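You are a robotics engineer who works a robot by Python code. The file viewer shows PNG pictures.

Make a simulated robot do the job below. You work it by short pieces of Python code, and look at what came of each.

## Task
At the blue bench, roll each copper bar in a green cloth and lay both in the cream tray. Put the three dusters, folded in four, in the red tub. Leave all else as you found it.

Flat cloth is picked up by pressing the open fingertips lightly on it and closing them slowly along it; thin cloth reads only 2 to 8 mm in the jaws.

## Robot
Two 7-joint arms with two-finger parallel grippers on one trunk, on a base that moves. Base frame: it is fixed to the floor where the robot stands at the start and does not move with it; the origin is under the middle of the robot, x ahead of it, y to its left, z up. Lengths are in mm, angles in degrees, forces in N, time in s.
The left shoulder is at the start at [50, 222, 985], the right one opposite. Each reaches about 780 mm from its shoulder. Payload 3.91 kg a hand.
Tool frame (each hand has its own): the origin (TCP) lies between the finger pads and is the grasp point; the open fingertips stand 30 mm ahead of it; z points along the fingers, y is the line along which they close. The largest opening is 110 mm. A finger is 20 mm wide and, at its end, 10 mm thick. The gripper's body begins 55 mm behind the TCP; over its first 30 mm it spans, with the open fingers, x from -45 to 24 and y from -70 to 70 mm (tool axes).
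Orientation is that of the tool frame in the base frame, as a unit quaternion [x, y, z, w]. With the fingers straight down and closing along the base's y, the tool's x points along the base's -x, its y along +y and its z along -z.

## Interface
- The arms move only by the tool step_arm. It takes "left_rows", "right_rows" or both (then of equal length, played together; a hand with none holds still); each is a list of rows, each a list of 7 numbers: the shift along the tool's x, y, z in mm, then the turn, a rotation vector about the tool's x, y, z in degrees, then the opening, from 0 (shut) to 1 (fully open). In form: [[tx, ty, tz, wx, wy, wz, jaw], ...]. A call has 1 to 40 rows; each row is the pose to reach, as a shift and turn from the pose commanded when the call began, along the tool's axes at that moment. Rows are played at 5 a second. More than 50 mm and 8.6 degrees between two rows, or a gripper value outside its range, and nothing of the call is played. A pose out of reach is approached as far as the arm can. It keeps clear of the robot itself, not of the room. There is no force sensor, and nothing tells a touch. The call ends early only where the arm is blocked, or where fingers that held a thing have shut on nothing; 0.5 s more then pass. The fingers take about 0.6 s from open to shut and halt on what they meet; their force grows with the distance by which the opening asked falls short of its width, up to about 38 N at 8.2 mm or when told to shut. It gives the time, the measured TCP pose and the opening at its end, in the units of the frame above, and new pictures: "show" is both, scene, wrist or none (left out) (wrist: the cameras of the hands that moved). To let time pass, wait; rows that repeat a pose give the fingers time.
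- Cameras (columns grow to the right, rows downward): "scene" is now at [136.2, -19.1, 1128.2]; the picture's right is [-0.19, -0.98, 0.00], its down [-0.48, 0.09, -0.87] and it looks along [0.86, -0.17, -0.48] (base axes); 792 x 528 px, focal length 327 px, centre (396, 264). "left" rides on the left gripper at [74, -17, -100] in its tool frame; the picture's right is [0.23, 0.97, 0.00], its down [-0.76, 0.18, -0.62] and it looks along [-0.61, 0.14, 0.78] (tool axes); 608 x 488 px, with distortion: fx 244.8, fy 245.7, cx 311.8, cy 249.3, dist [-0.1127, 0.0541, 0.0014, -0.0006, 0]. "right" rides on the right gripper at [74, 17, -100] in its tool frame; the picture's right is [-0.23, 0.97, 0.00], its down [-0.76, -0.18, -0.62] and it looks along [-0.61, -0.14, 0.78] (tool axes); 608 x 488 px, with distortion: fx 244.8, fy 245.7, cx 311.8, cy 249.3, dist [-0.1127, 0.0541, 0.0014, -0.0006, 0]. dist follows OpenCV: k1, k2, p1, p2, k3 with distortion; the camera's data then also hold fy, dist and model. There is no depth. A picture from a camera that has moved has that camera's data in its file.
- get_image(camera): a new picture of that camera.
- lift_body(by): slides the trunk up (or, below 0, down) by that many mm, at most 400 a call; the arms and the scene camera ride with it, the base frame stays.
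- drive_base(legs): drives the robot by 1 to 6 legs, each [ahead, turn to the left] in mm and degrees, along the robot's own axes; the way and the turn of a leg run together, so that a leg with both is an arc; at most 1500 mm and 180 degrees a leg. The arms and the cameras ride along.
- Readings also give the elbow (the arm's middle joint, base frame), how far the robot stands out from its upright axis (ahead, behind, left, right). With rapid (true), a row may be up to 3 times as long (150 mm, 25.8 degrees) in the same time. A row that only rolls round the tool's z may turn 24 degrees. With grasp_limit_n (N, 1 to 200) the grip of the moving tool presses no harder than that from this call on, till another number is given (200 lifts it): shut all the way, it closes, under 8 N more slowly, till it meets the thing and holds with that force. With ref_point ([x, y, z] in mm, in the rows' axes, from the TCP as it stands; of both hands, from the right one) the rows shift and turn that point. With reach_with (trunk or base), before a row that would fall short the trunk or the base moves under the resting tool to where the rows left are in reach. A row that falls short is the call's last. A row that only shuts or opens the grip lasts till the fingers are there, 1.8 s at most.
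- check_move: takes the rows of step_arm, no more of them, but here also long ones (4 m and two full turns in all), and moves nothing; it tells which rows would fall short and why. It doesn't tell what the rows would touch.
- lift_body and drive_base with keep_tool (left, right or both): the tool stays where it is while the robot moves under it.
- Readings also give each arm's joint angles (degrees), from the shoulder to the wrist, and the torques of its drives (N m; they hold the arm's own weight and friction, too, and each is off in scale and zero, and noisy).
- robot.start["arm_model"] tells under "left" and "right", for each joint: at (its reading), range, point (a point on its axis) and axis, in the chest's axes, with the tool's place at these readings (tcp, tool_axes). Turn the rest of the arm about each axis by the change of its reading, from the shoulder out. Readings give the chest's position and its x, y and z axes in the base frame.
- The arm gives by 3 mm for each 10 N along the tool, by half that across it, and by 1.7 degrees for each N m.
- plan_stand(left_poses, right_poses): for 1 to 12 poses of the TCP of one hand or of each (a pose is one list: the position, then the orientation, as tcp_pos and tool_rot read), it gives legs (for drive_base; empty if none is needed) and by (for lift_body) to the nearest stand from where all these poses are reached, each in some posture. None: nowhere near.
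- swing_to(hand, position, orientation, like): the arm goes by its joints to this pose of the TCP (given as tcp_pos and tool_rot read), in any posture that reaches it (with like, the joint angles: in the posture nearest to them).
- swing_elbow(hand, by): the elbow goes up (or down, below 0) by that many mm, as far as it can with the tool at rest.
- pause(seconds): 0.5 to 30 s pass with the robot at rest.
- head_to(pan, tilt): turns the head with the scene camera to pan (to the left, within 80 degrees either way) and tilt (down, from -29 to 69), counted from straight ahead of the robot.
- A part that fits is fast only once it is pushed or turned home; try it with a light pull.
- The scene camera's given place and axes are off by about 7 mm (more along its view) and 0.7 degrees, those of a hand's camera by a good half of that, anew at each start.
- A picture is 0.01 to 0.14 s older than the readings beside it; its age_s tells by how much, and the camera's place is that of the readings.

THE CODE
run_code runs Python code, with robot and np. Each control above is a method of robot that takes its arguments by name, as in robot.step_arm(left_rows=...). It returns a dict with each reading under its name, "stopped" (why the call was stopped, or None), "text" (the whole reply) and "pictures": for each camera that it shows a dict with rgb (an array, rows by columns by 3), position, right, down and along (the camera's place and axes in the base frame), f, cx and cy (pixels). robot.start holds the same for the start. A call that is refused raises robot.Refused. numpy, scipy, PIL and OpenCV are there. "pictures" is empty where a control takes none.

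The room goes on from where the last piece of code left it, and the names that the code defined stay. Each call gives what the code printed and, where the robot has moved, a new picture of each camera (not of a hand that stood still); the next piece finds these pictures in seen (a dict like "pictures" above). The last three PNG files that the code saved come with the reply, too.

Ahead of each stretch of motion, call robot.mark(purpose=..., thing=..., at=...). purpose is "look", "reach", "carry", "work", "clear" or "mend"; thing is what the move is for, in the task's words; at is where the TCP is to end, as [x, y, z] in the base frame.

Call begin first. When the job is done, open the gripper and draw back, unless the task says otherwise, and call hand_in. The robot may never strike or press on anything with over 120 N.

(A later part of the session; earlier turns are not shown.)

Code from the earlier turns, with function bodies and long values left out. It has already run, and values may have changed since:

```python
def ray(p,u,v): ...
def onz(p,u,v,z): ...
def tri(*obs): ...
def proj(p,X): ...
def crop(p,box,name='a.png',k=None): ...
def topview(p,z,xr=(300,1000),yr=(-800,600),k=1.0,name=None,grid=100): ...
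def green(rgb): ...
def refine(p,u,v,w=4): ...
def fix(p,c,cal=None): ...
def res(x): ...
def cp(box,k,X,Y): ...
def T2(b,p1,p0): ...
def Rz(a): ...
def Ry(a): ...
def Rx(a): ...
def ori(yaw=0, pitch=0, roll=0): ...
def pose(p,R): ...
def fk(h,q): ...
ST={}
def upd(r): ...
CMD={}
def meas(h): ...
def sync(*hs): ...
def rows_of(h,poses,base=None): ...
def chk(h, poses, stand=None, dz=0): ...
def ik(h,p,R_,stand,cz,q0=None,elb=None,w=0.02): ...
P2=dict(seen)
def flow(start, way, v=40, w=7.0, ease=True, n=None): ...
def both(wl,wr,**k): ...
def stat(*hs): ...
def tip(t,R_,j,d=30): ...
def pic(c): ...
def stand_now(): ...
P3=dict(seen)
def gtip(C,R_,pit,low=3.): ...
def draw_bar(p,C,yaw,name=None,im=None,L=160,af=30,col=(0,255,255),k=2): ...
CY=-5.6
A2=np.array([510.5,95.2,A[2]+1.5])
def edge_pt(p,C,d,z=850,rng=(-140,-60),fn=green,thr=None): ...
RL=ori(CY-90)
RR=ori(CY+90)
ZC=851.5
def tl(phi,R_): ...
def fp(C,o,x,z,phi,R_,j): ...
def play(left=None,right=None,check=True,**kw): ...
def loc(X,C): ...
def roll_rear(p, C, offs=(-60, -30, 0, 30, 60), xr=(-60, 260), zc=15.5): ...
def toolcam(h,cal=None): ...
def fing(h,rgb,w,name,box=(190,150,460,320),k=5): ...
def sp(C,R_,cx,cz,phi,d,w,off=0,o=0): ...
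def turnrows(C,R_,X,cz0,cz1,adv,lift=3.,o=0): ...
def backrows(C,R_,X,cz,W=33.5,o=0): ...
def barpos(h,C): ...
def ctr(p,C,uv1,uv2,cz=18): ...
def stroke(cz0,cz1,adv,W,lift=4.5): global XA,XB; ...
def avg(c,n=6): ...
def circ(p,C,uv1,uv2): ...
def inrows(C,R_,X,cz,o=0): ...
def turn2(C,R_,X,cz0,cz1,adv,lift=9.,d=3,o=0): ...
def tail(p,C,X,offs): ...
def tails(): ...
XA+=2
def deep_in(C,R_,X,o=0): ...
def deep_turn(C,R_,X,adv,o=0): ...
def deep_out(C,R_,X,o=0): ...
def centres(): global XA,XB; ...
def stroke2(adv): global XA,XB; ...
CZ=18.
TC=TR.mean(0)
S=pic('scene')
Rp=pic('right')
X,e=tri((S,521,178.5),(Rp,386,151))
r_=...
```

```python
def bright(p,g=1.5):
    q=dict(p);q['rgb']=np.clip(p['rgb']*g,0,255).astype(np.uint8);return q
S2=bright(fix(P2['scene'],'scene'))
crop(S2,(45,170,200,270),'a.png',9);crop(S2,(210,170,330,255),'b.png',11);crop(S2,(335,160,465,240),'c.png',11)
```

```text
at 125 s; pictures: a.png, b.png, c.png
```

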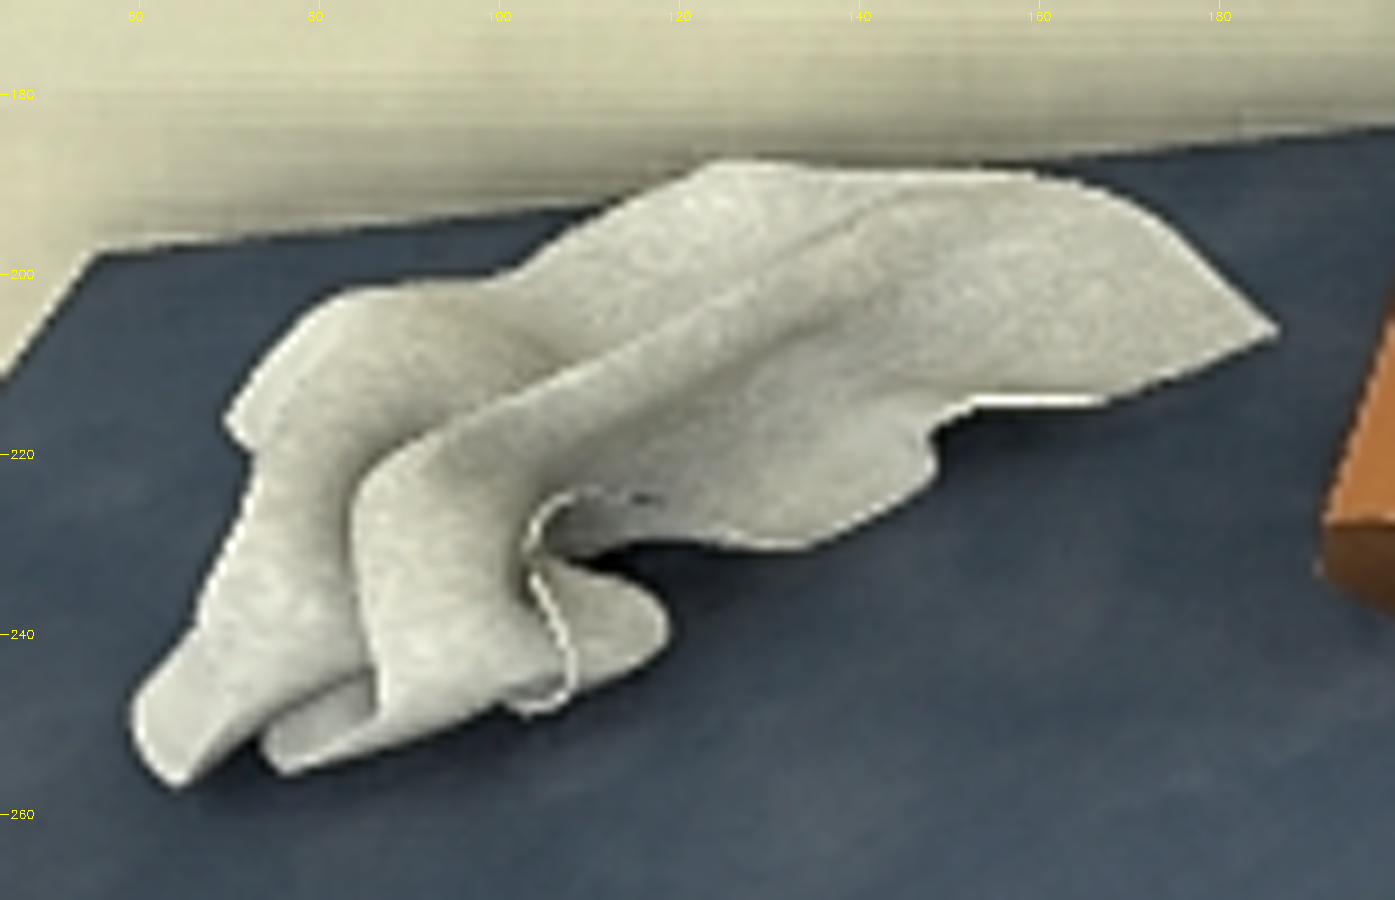

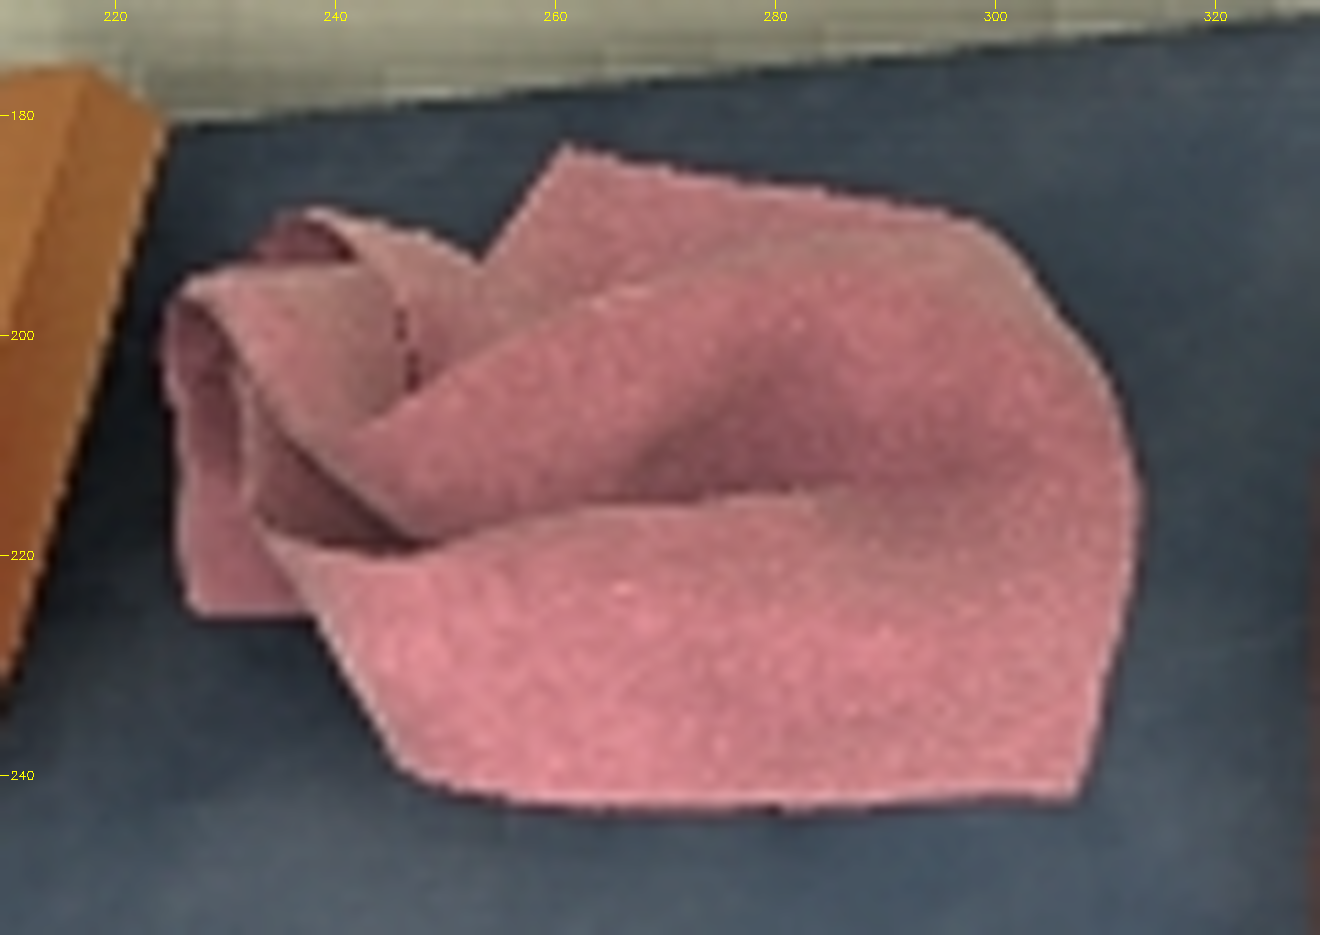

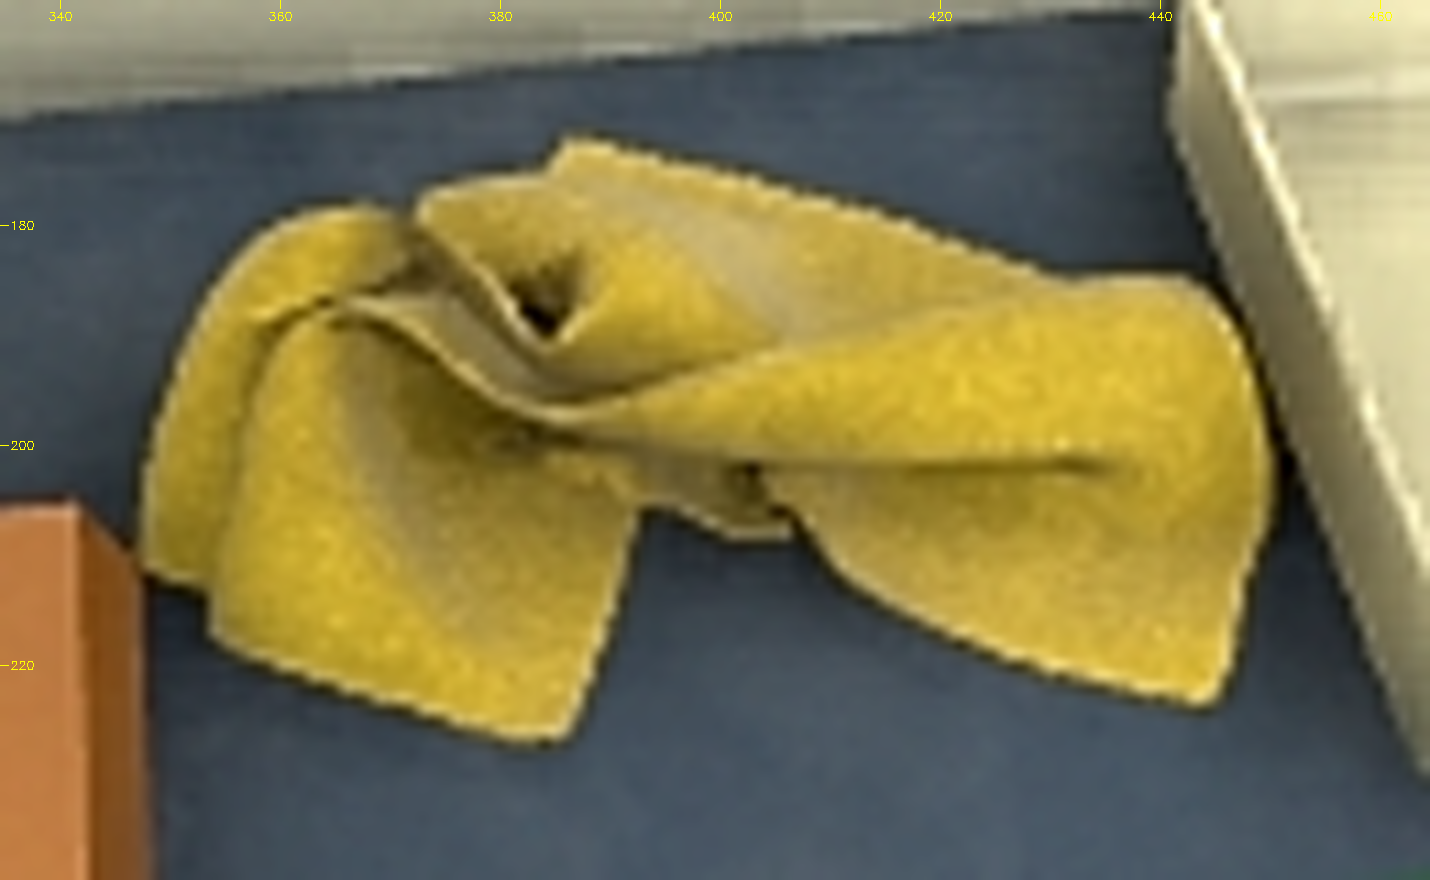

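```python
robot.mark(purpose="clear",thing="rolled copper bar",at=list(map(float,sp(TC,RR,37,23,-27,-60,0,0,12)[0])))
r_=[sp(TC,RR,37,23.5,-27,d,w,off,12) for d,w,off in[(10,0,0),(9,44,3),(4,54,3),(-10,58,1),(-35,60,0)]]
r=play(right=r_,quiet=True)
RP=ori(CY+90,20)
l,r_=both([sp(A2,RL,157,18,0,-70,64,0,10),sp(A2,ori(CY-90,10),140,18,0,-110,50,0,150)],
          [sp(TC,RR,20,110,-25,0,62,0,40),sp(A2,ori(CY+90,12),150,120,-18,0,64,0,-260),sp(A2,RP,XA,CZ,-14,-55,64,0,-18),sp(A2,RP,XA,CZ,-14,-26,64,0,-8)])
robot.mark(purpose="reach",thing="rolled copper bar",at=list(map(float,r_[-1][0])))
r=play(l,r_)
crop(pic('scene'),(420,110,660,260),'c.png',6)
print(roll_rear(pic('right'),A2,(30,0,-30),(30,250),20))
```

```text
left t 130.6 tcp [ 664.7  236.  1008.4] err [-0.3 -0.  -0.6] [-0.1  0.1  0.1] w 51.8 q [104, 67, -114, 84, 107, -77, -78] chest z 1222.7
right t 130.6 tcp [652.3  63.2 921.5] err [ 0.1  0.2 -0.6] [-0.2 -0.  -0.1] w 64.1 q [78, -21, -103, 49, 79, -54, -16] chest z 1222.7
[127.0, 128.5, 128.25]
at 131 s; pictures: scene, right, left, c.png
```

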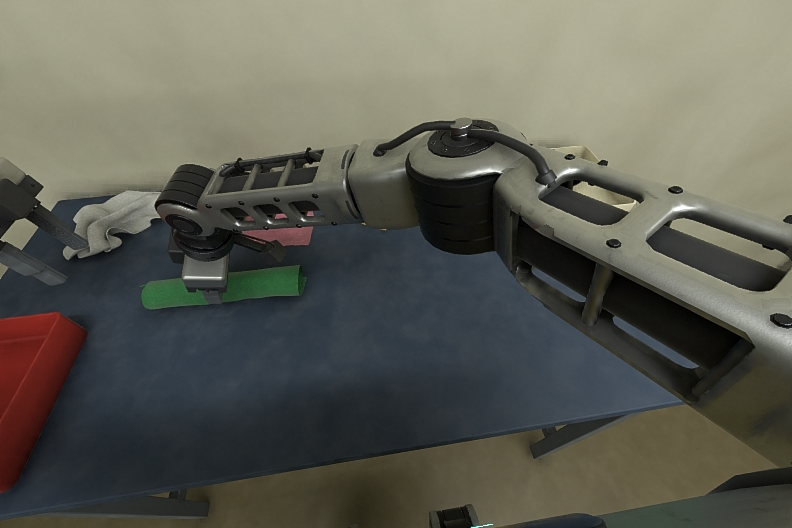

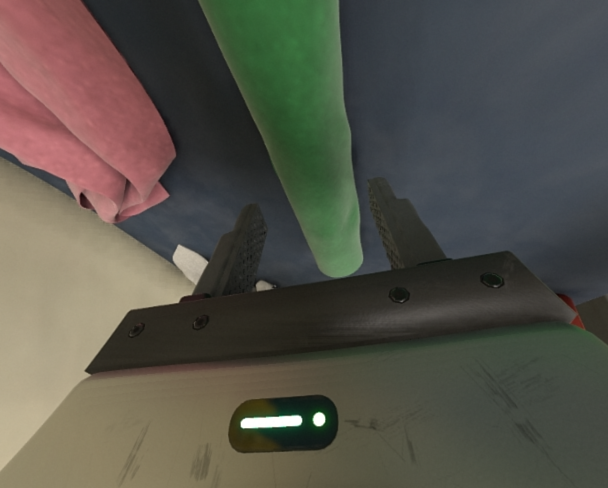

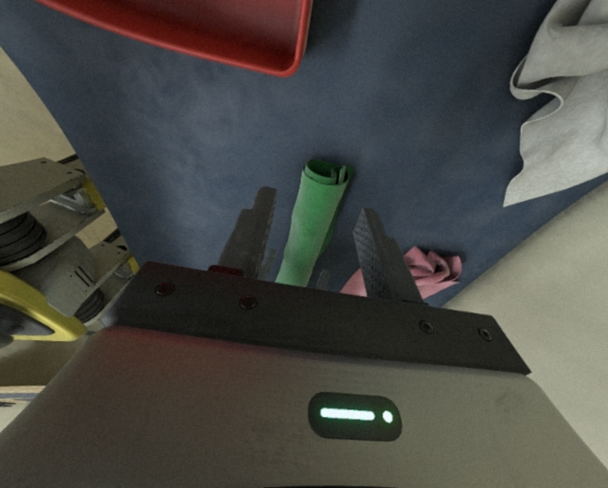

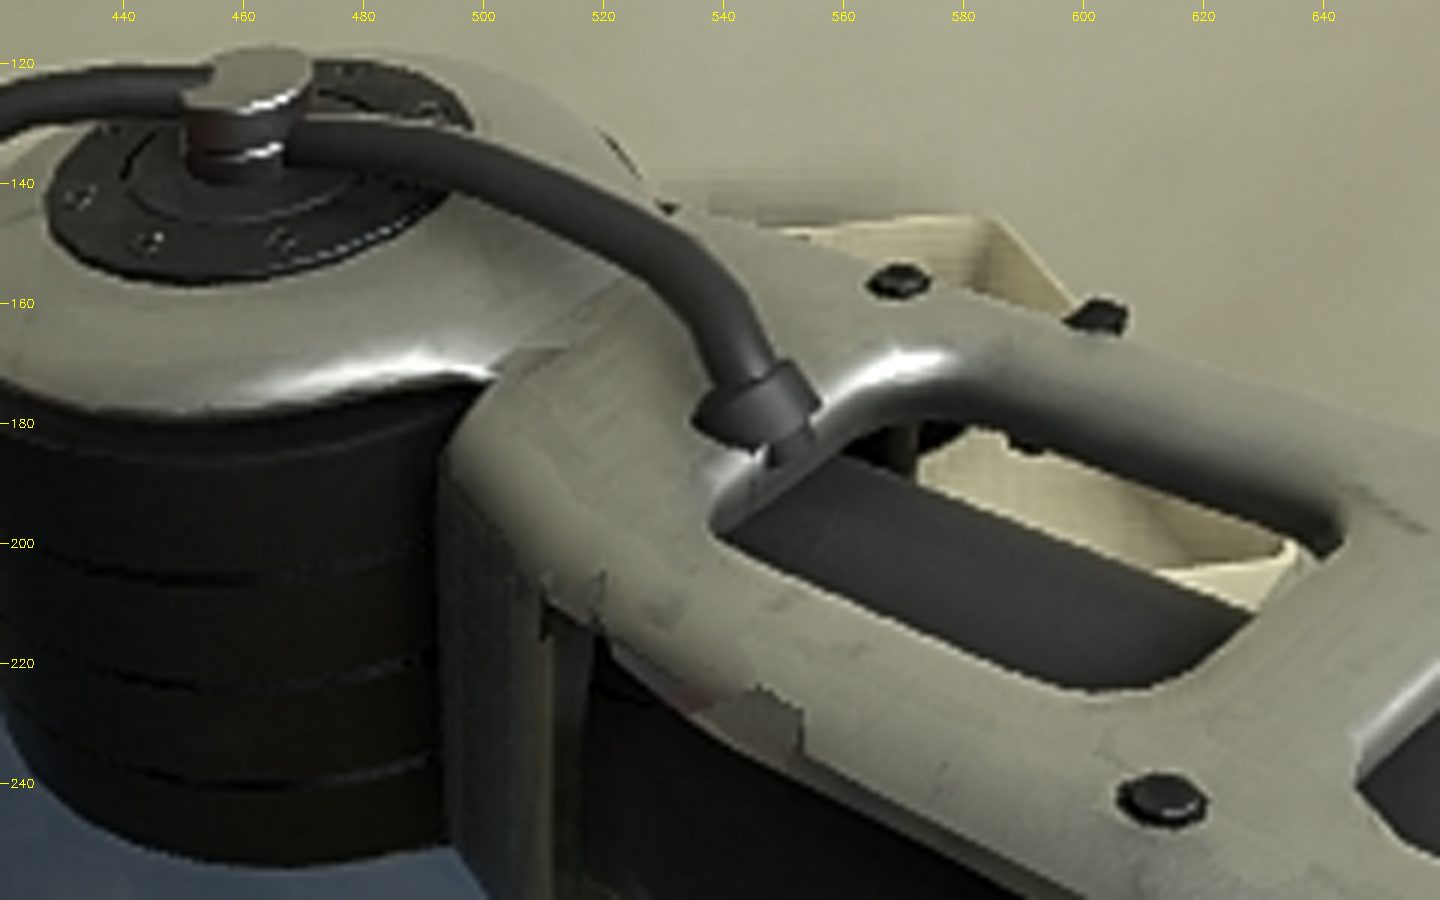

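```python
P6=dict(seen);sync();XA=154.
robot.mark(purpose="reach",thing="rolled copper bar",at=list(map(float,sp(A2,RP,XA,CZ,-14,9.5,0,0,3)[0])))
r=play(right=[sp(A2,RP,XA,CZ,-14,d,w,0,o) for d,w,o in[(-12,64,-4),(1,60,0),(7,52,2),(9,43,3),(9.5,0,3)]])
assert ST['right_gripper_width']>32
r_=flow(CMD['right'],[sp(A2,RP,XA-6,55,-14,9.5,0,0,-8),sp(A2,RP,XA-20,105,-16,9.5,0,0,-200),sp(TC,RP,-70,115,-20,9.5,0,0,90),sp(TC,RP,10,108,-26,9.5,0,0,16)],v=34)
robot.mark(purpose="carry",thing="rolled copper bar",at=list(map(float,sp(TC,RP,-30,25,-20,9.5,0,0,16)[0])))
r=play(right=r_)
crop(pic('scene'),(420,110,660,260),'c.png',6)
```

```text
Traceback (most recent call last):
  File "code56", line 4, in <module>
    r=play(right=[sp(A2,RP,XA,CZ,-14,d,w,0,o) for d,w,o in[(-12,64,-4),(1,60,0),(7,52,2),(9,43,3),(9.5,0,3)]])
  File "code22", line 9, in play
    if 'every row is in reach' not in t: raise RuntimeError('not played: '+t)
                                         ^^^^^^^^^^^^^^^^^^^^^^^^^^^^^^^^^^^^
RuntimeError: not played: right hand would fall short: row 3, 4, 5 (row 3: joint 2 at its end (1 is at the shoulder); short by 7.0 mm and 0.0 degrees; the last pose is in reach with the trunk moved by -150.0 mm; with reach_with the robot looks for a place from which the rows are in reach)
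at 131 s; pictures: scene
```

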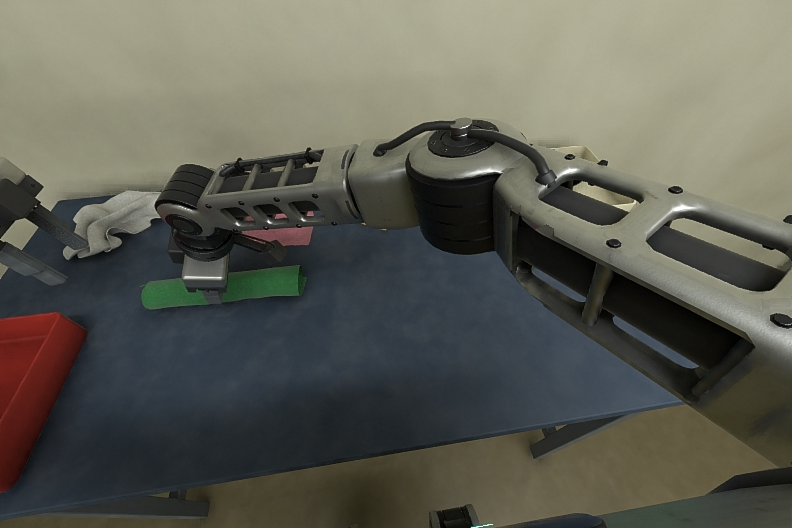

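```python
RP=ori(CY+90,24)
robot.mark(purpose="reach",thing="rolled copper bar",at=list(map(float,sp(A2,RP,XA,CZ,-14,9,0,0,2)[0])))
r=play(right=[sp(A2,RP,XA,CZ,-14,d,w,0,o) for d,w,o in[(-12,64,-5),(1,60,-1),(6.5,52,1),(8.5,43,2),(9,0,2)]])
assert ST['right_gripper_width']>32
r_=flow(CMD['right'],[sp(A2,RP,XA-6,55,-14,9,0,0,-10),sp(A2,RP,XA-20,105,-16,9,0,0,-200),sp(TC,RP,-70,115,-22,9,0,0,90),sp(TC,RP,10,108,-28,9,0,0,16)],v=34)
robot.mark(purpose="carry",thing="rolled copper bar",at=list(map(float,sp(TC,RP,-30,25,-20,9,0,0,16)[0])))
r=play(right=r_)
crop(pic('scene'),(420,110,660,260),'c.png',6)
```

```text
right t 132.8 tcp [659.3  70.9 890.8] err [1.  0.4 3.4] [ 0.3 -0.1  0.1] w 35.3 q [72, -22, -102, 43, 78, -47, -22] chest z 1222.7
right t 138.5 tcp [ 785.6 -548.6  973.8] err [ 1.4 -0.2 -2. ] [ 0.2  0.2 -0.2] w 35.3 q [80, 41, -91, 37, 123, -57, -112] chest z 1221.0
at 139 s; pictures: scene, right, c.png
```

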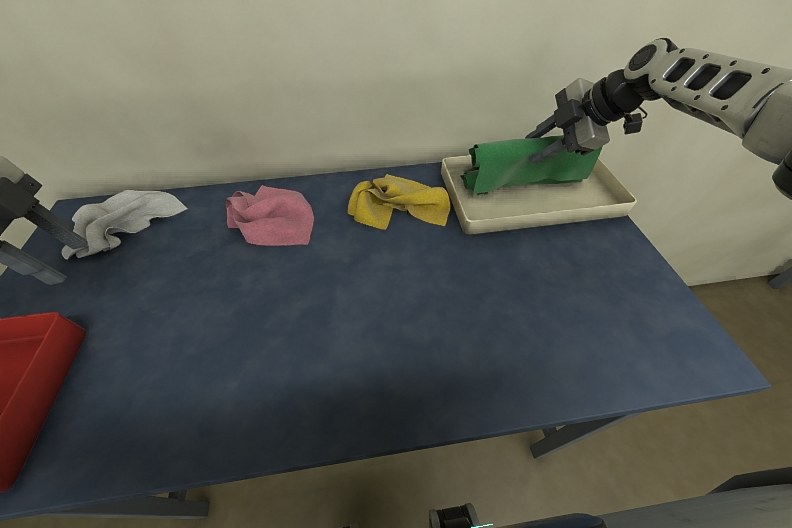

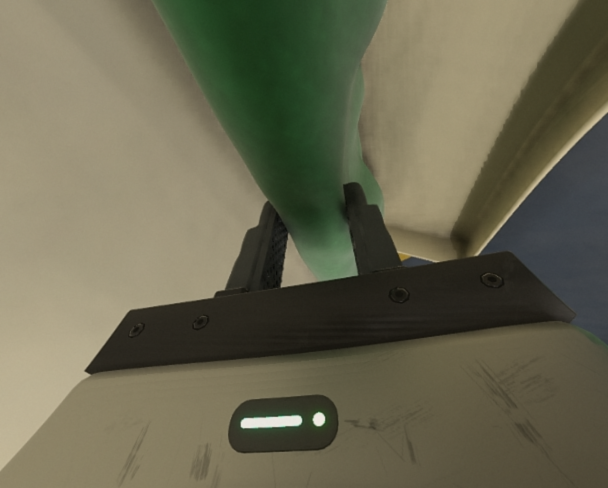

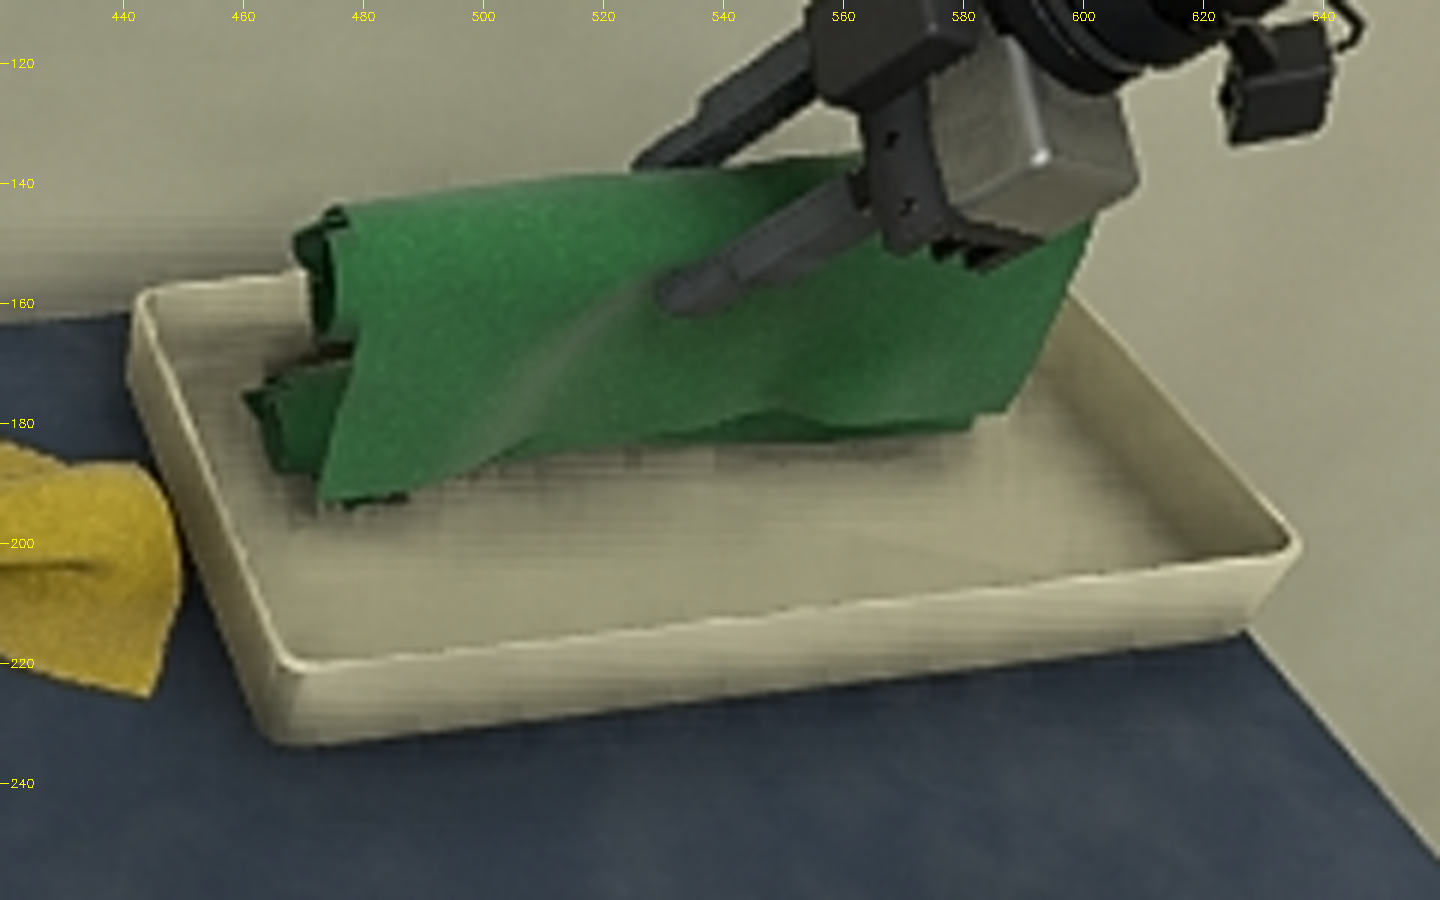

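```python
r_=flow(CMD['right'],[sp(TC,RP,x,z,ph,9,0,0,18) for x,z,ph in[(24,94,-36),(26,76,-38),(16,64,-35),(-2,54,-30),(-20,40,-26),(-34,24.5,-24)]],v=15)
r=play(right=r_)
crop(pic('scene'),(420,110,660,260),'c.png',6)
```

```text
right t 141.1 tcp [ 743.4 -542.1  895.7] err [1.7 0.2 2.9] [ 0.6 -0.4 -0.2] w 35.3 q [71, 45, -91, 44, 124, -51, -112] chest z 1222.6
at 141 s; pictures: scene, right, c.png
```

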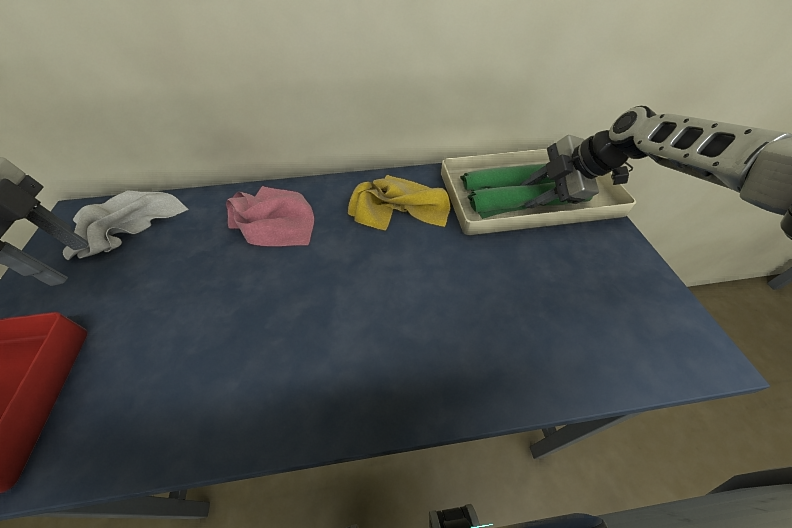

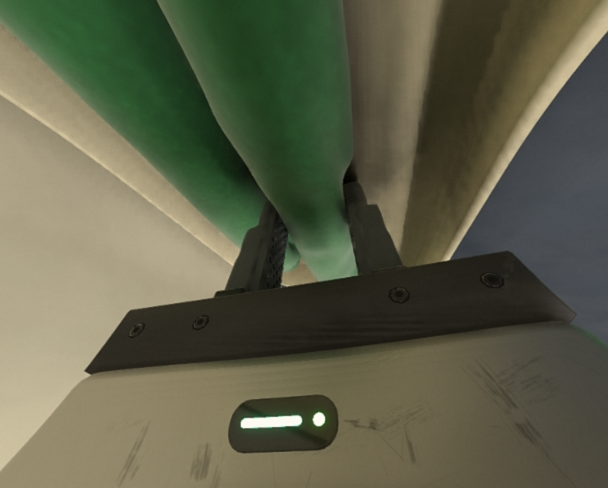

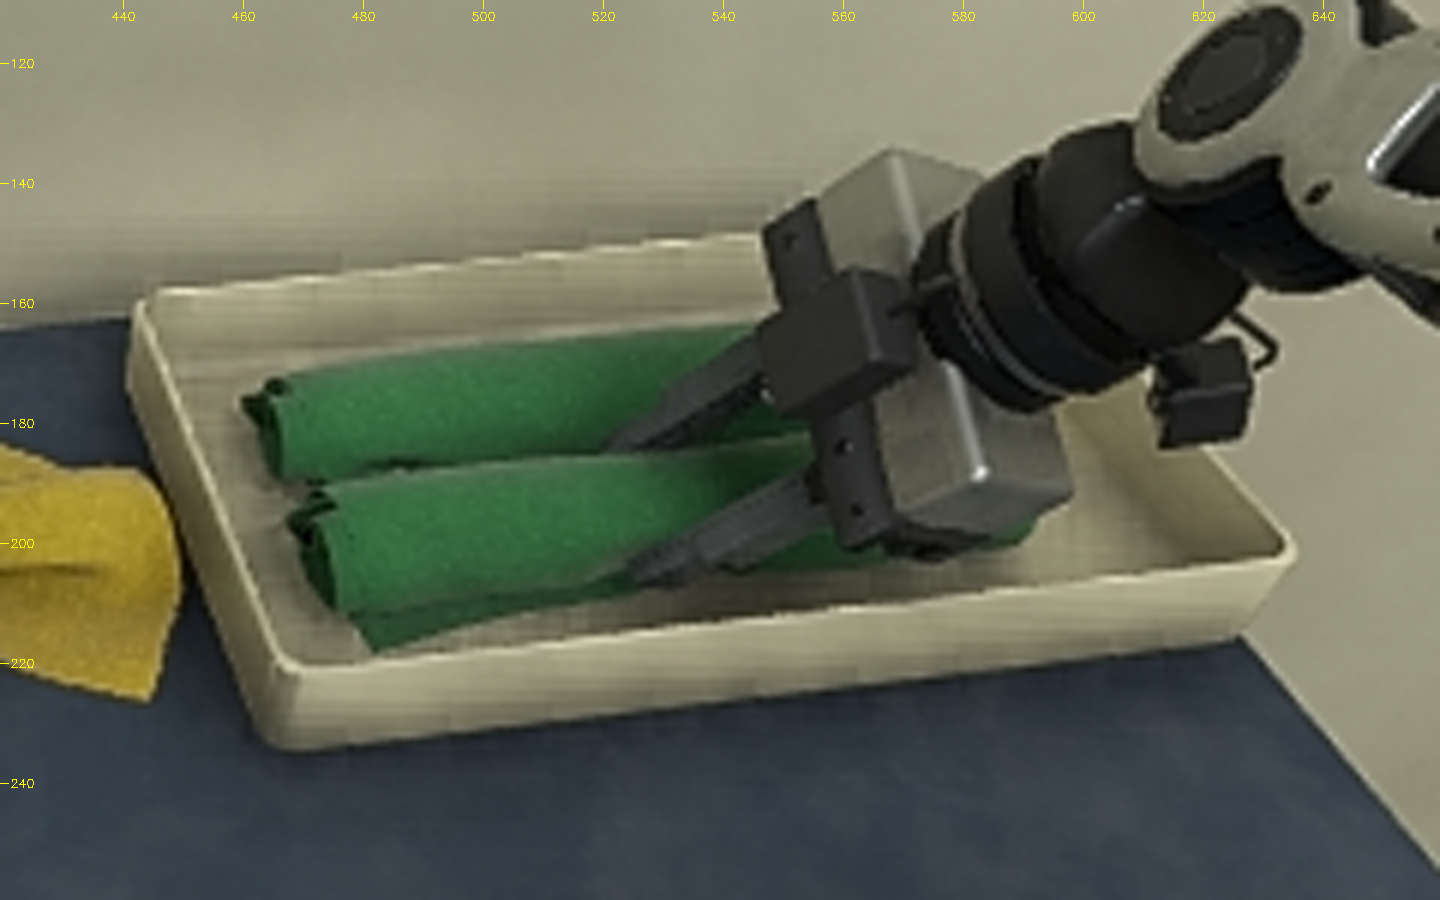

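```python
robot.mark(purpose="mend",thing="rolled copper bar",at=list(map(float,sp(TC,RP,25,118,-24,9,0,0,18)[0])))
r=play(right=flow(CMD['right'],[sp(TC,RP,-28,70,-24,9,0,0,18),sp(TC,RP,-12,122,-24,9,0,0,18)],v=25))
r=upd(robot.drive_base(legs=[[35,0]]));print(r['stopped'],ST['robot x, y, heading'],ST['chest position']);sync();stat()
print(barpos('right',TC))
for x,ph in((60,-28),(75,-33),(85,-38)):
    print(x,chk('right',[sp(TC,RP,x,122,ph,9,0,0,18),sp(TC,RP,x,105,ph,9,0,0,18),sp(TC,RP,0,70,-20,9,0,0,18),sp(TC,RP,-34,26,-15,9,0,0,18)])['text'][:200])
crop(pic('scene'),(420,110,700,290),'c.png',5)
```

```text
right t 143.2 tcp [ 765.2 -544.6  988.8] err [ 1.6 -0.2 -1.5] [ 0.2  0.2 -0.1] w 35.3 q [82, 46, -90, 45, 118, -61, -104] chest z 1222.4
None [202.4, -127.3, -5.0] [207.0, -127.9, 1222.4]
left t 145.0 tcp [ 699.1  232.5 1008.5] err [0. 0. 0.] [0. 0. 0.] w 51.8 q [105, 67, -115, 84, 107, -77, -78] chest z 1222.4
right t 145.0 tcp [ 798.8 -547.4  988.3] err [0. 0. 0.] [0. 0. 0.] w 35.3 q [82, 46, -90, 45, 118, -61, -104] chest z 1222.4
[ 26.9  18.5 111.7]
60 every row is in reach
75 every row is in reach
85 every row is in reach
at 146 s; pictures: scene, right, left, c.png
```

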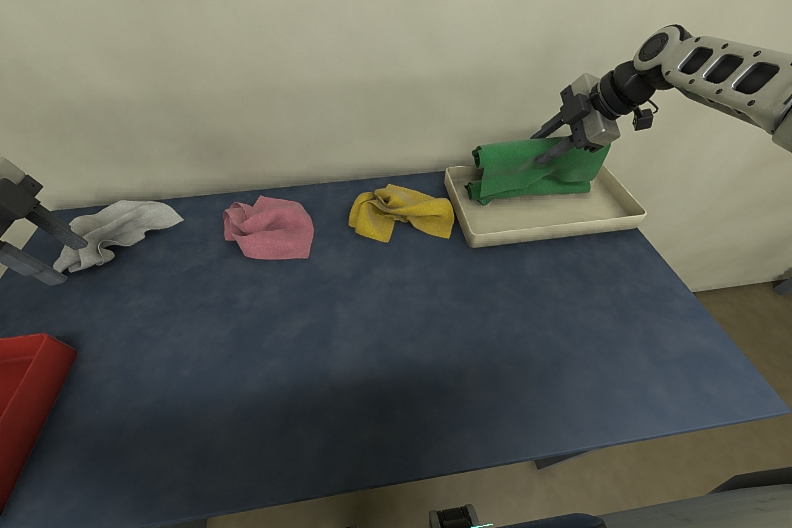

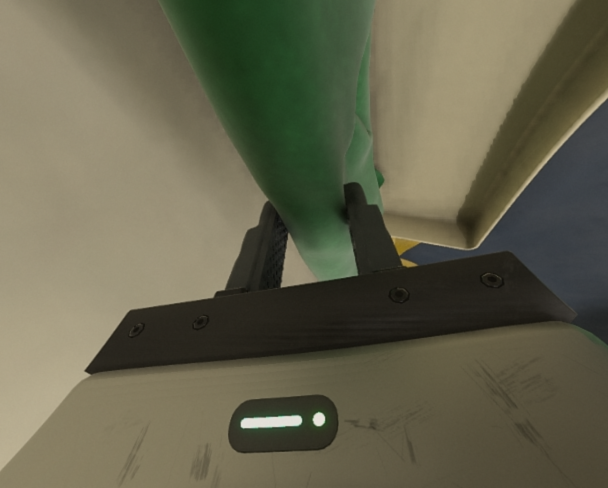

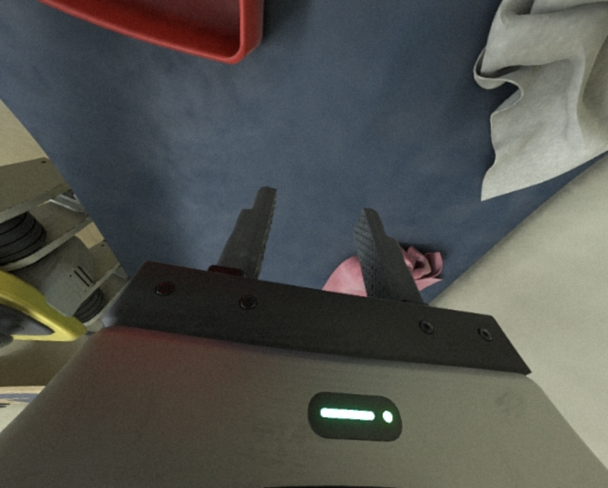

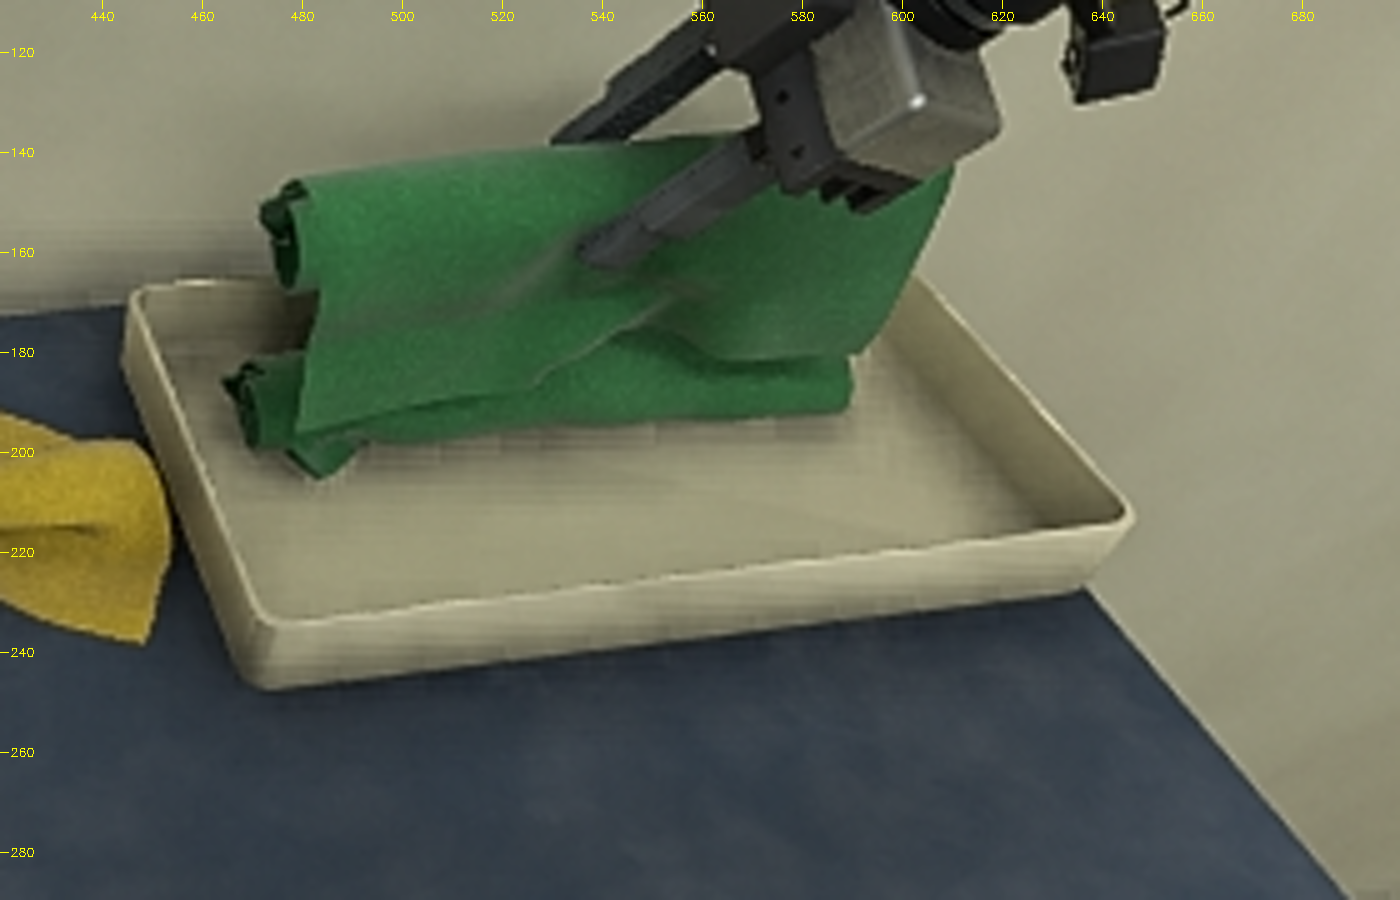

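```python
robot.mark(purpose="mend",thing="rolled copper bar",at=list(map(float,sp(TC,RP,-34,27,-15,9,0,0,18)[0])))
r_=flow(CMD['right'],[sp(TC,RP,x,z,ph,9,0,0,18) for x,z,ph in[(65,126,-32),(88,118,-39),(84,92,-38),(55,80,-28),(15,72,-20),(-12,58,-16)]],v=20)
r=play(right=r_)
crop(pic('scene'),(420,110,700,290),'c.png',5)
```

```text
right t 149.0 tcp [ 765.3 -544.8  926.9] err [-0.7 -0.2 -0.3] [0.1 0.1 0. ] w 35.3 q [75, 46, -89, 45, 117, -63, -104] chest z 1224.9
at 149 s; pictures: scene, right, c.png
```

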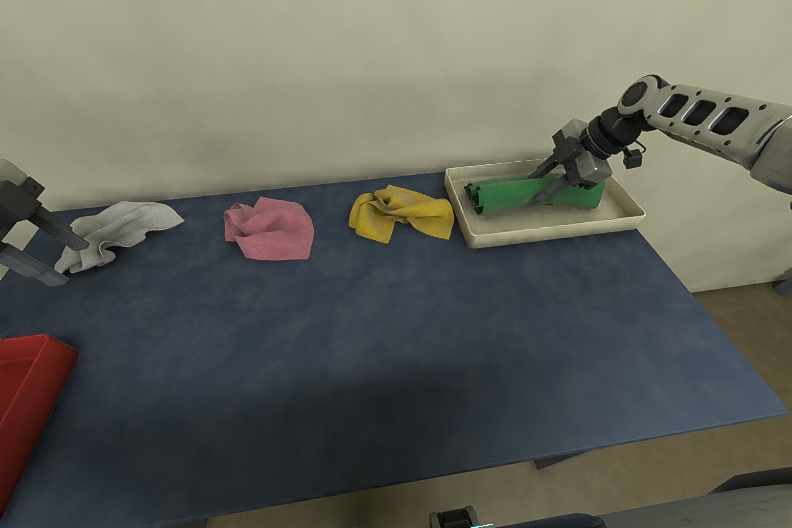

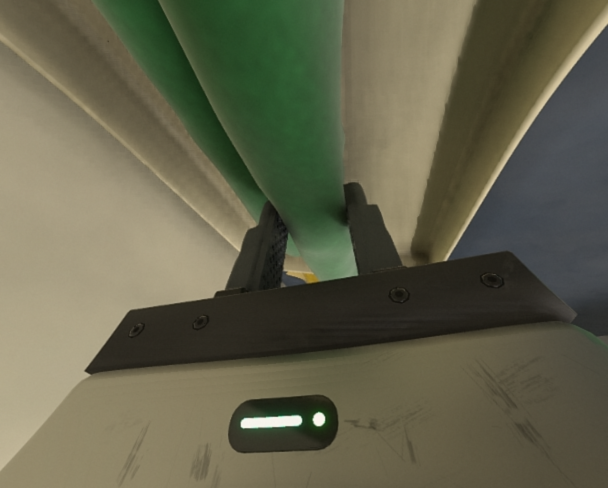

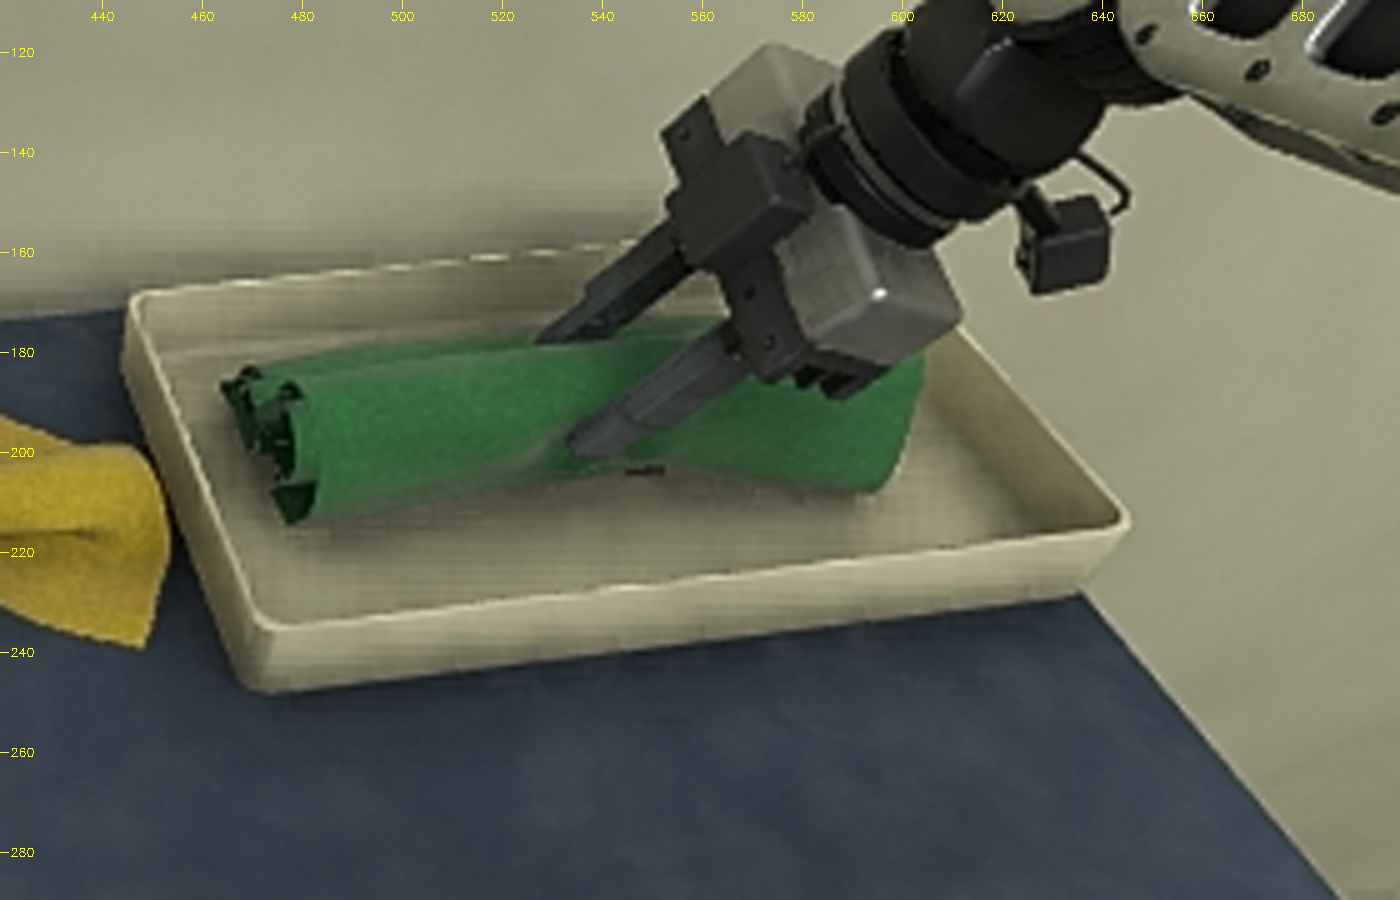

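```python
r_=flow(CMD['right'],[sp(TC,RP,x,z,ph,9,0,0,18) for x,z,ph in[(-28,44,-16),(-39,25,-17)]],v=12)
r=play(right=r_)
robot.mark(purpose="clear",thing="rolled copper bar",at=list(map(float,sp(TC,RP,-39,25,-17,-80,0,0,0)[0])))
r_=[sp(TC,RP,-39,25,-17,d,w,off,o) for d,w,off,o in[(8.5,43,1,18),(5,53,1,17),(-8,56,0,12),(-32,56,0,4)]]
r_+=flow(r_[-1],[sp(TC,RP,-50,90,-17,0,50,0,10),tip((690,-400,960),ori(60,18),40)],ease=False)
r=play(right=r_);sync()
crop(pic('scene'),(420,110,700,290),'c.png',5)
```

```text
right t 150.6 tcp [ 739.  -541.6  897.6] err [0.1 0.4 3.5] [ 0.7 -0.3 -0.2] w 35.3 q [70, 51, -88, 54, 116, -56, -102] chest z 1225.1
right t 153.8 tcp [ 685.1 -408.1  988.2] err [-0.3 -0.1 -0.3] [ 0.   0.2 -0.1] w 39.2 q [90, 54, -101, 92, 99, -64, -30] chest z 1222.5
at 154 s; pictures: scene, right, c.png
```

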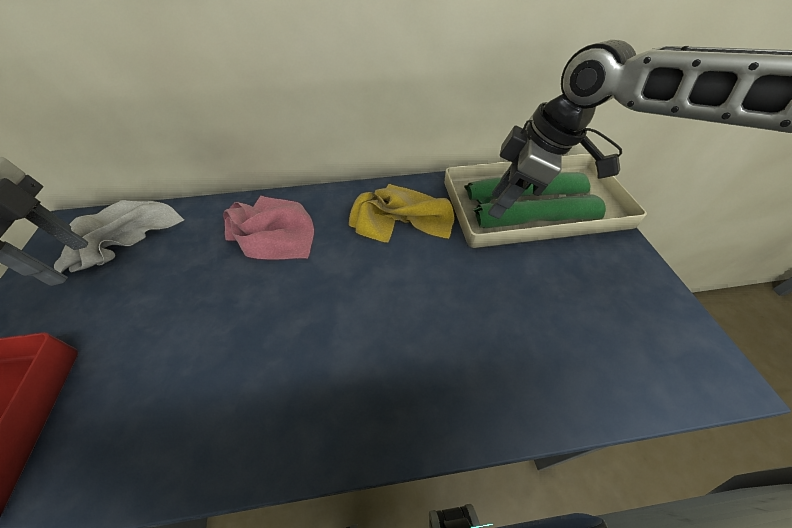

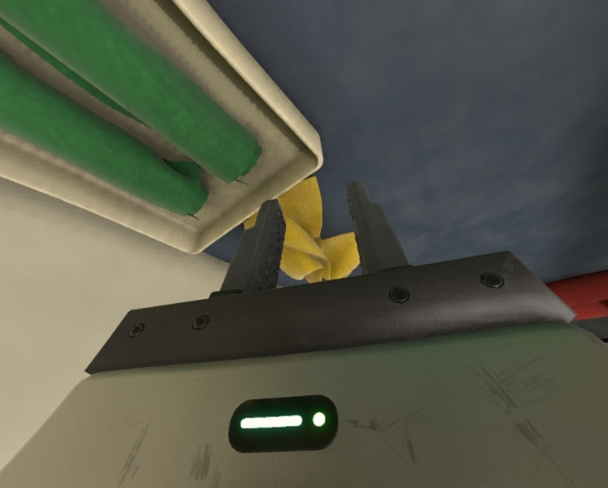

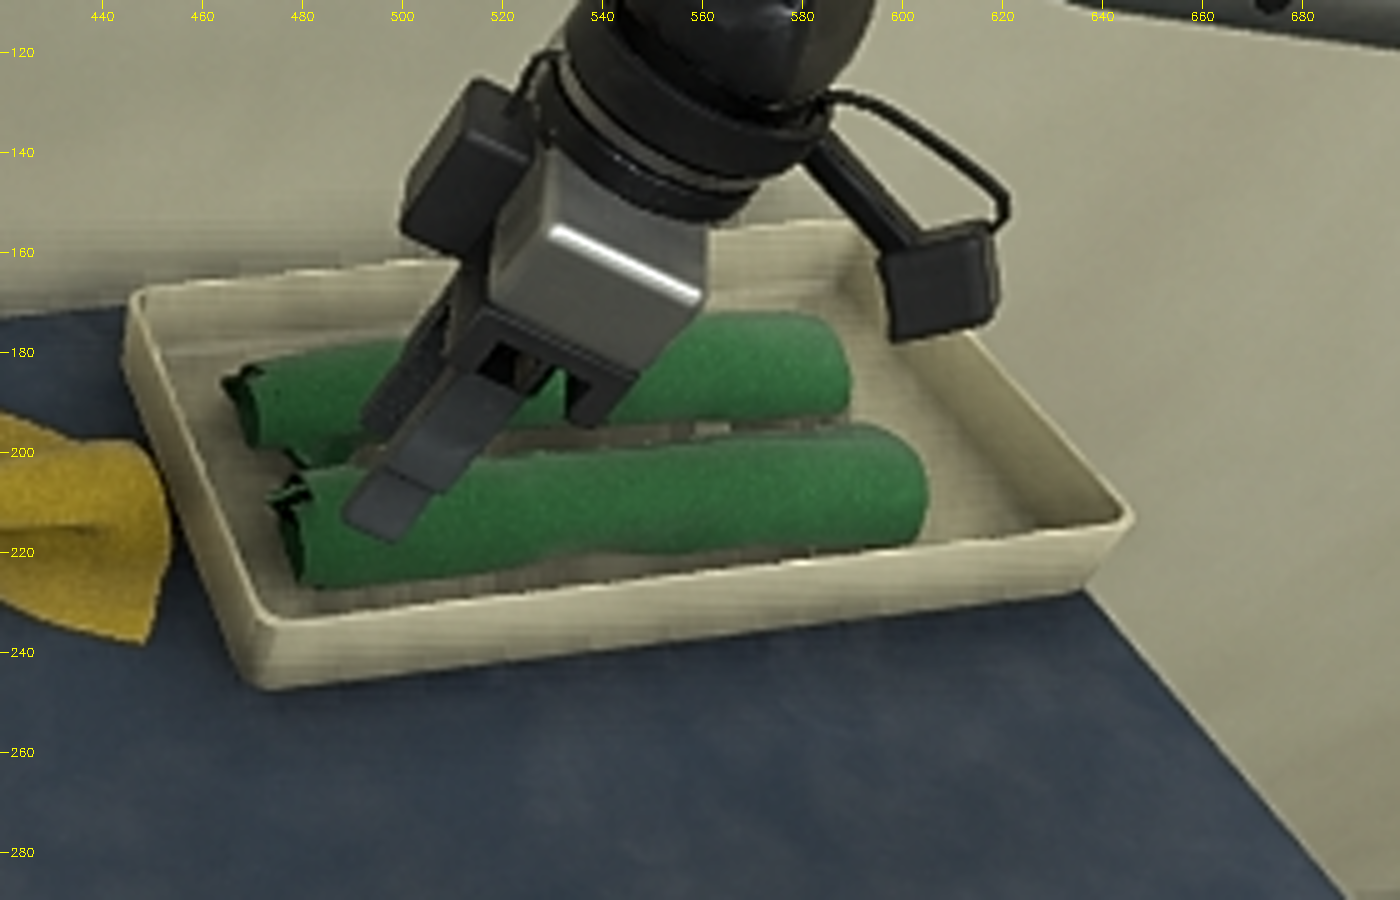

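```python
P7={c:pic(c) for c in('scene','left','right')}
topview(bright(P7['scene']),852,(660,960),(-440,-100),3.5,'a.png',50)
topview(bright(fix(P3['right'],'right')),852,(660,960),(-440,-100),3.5,'b.png',50)
crop(bright(P7['right']),(230,150,400,300),'c.png',6)
```

```text
at 154 s; pictures: a.png, b.png, c.png
```

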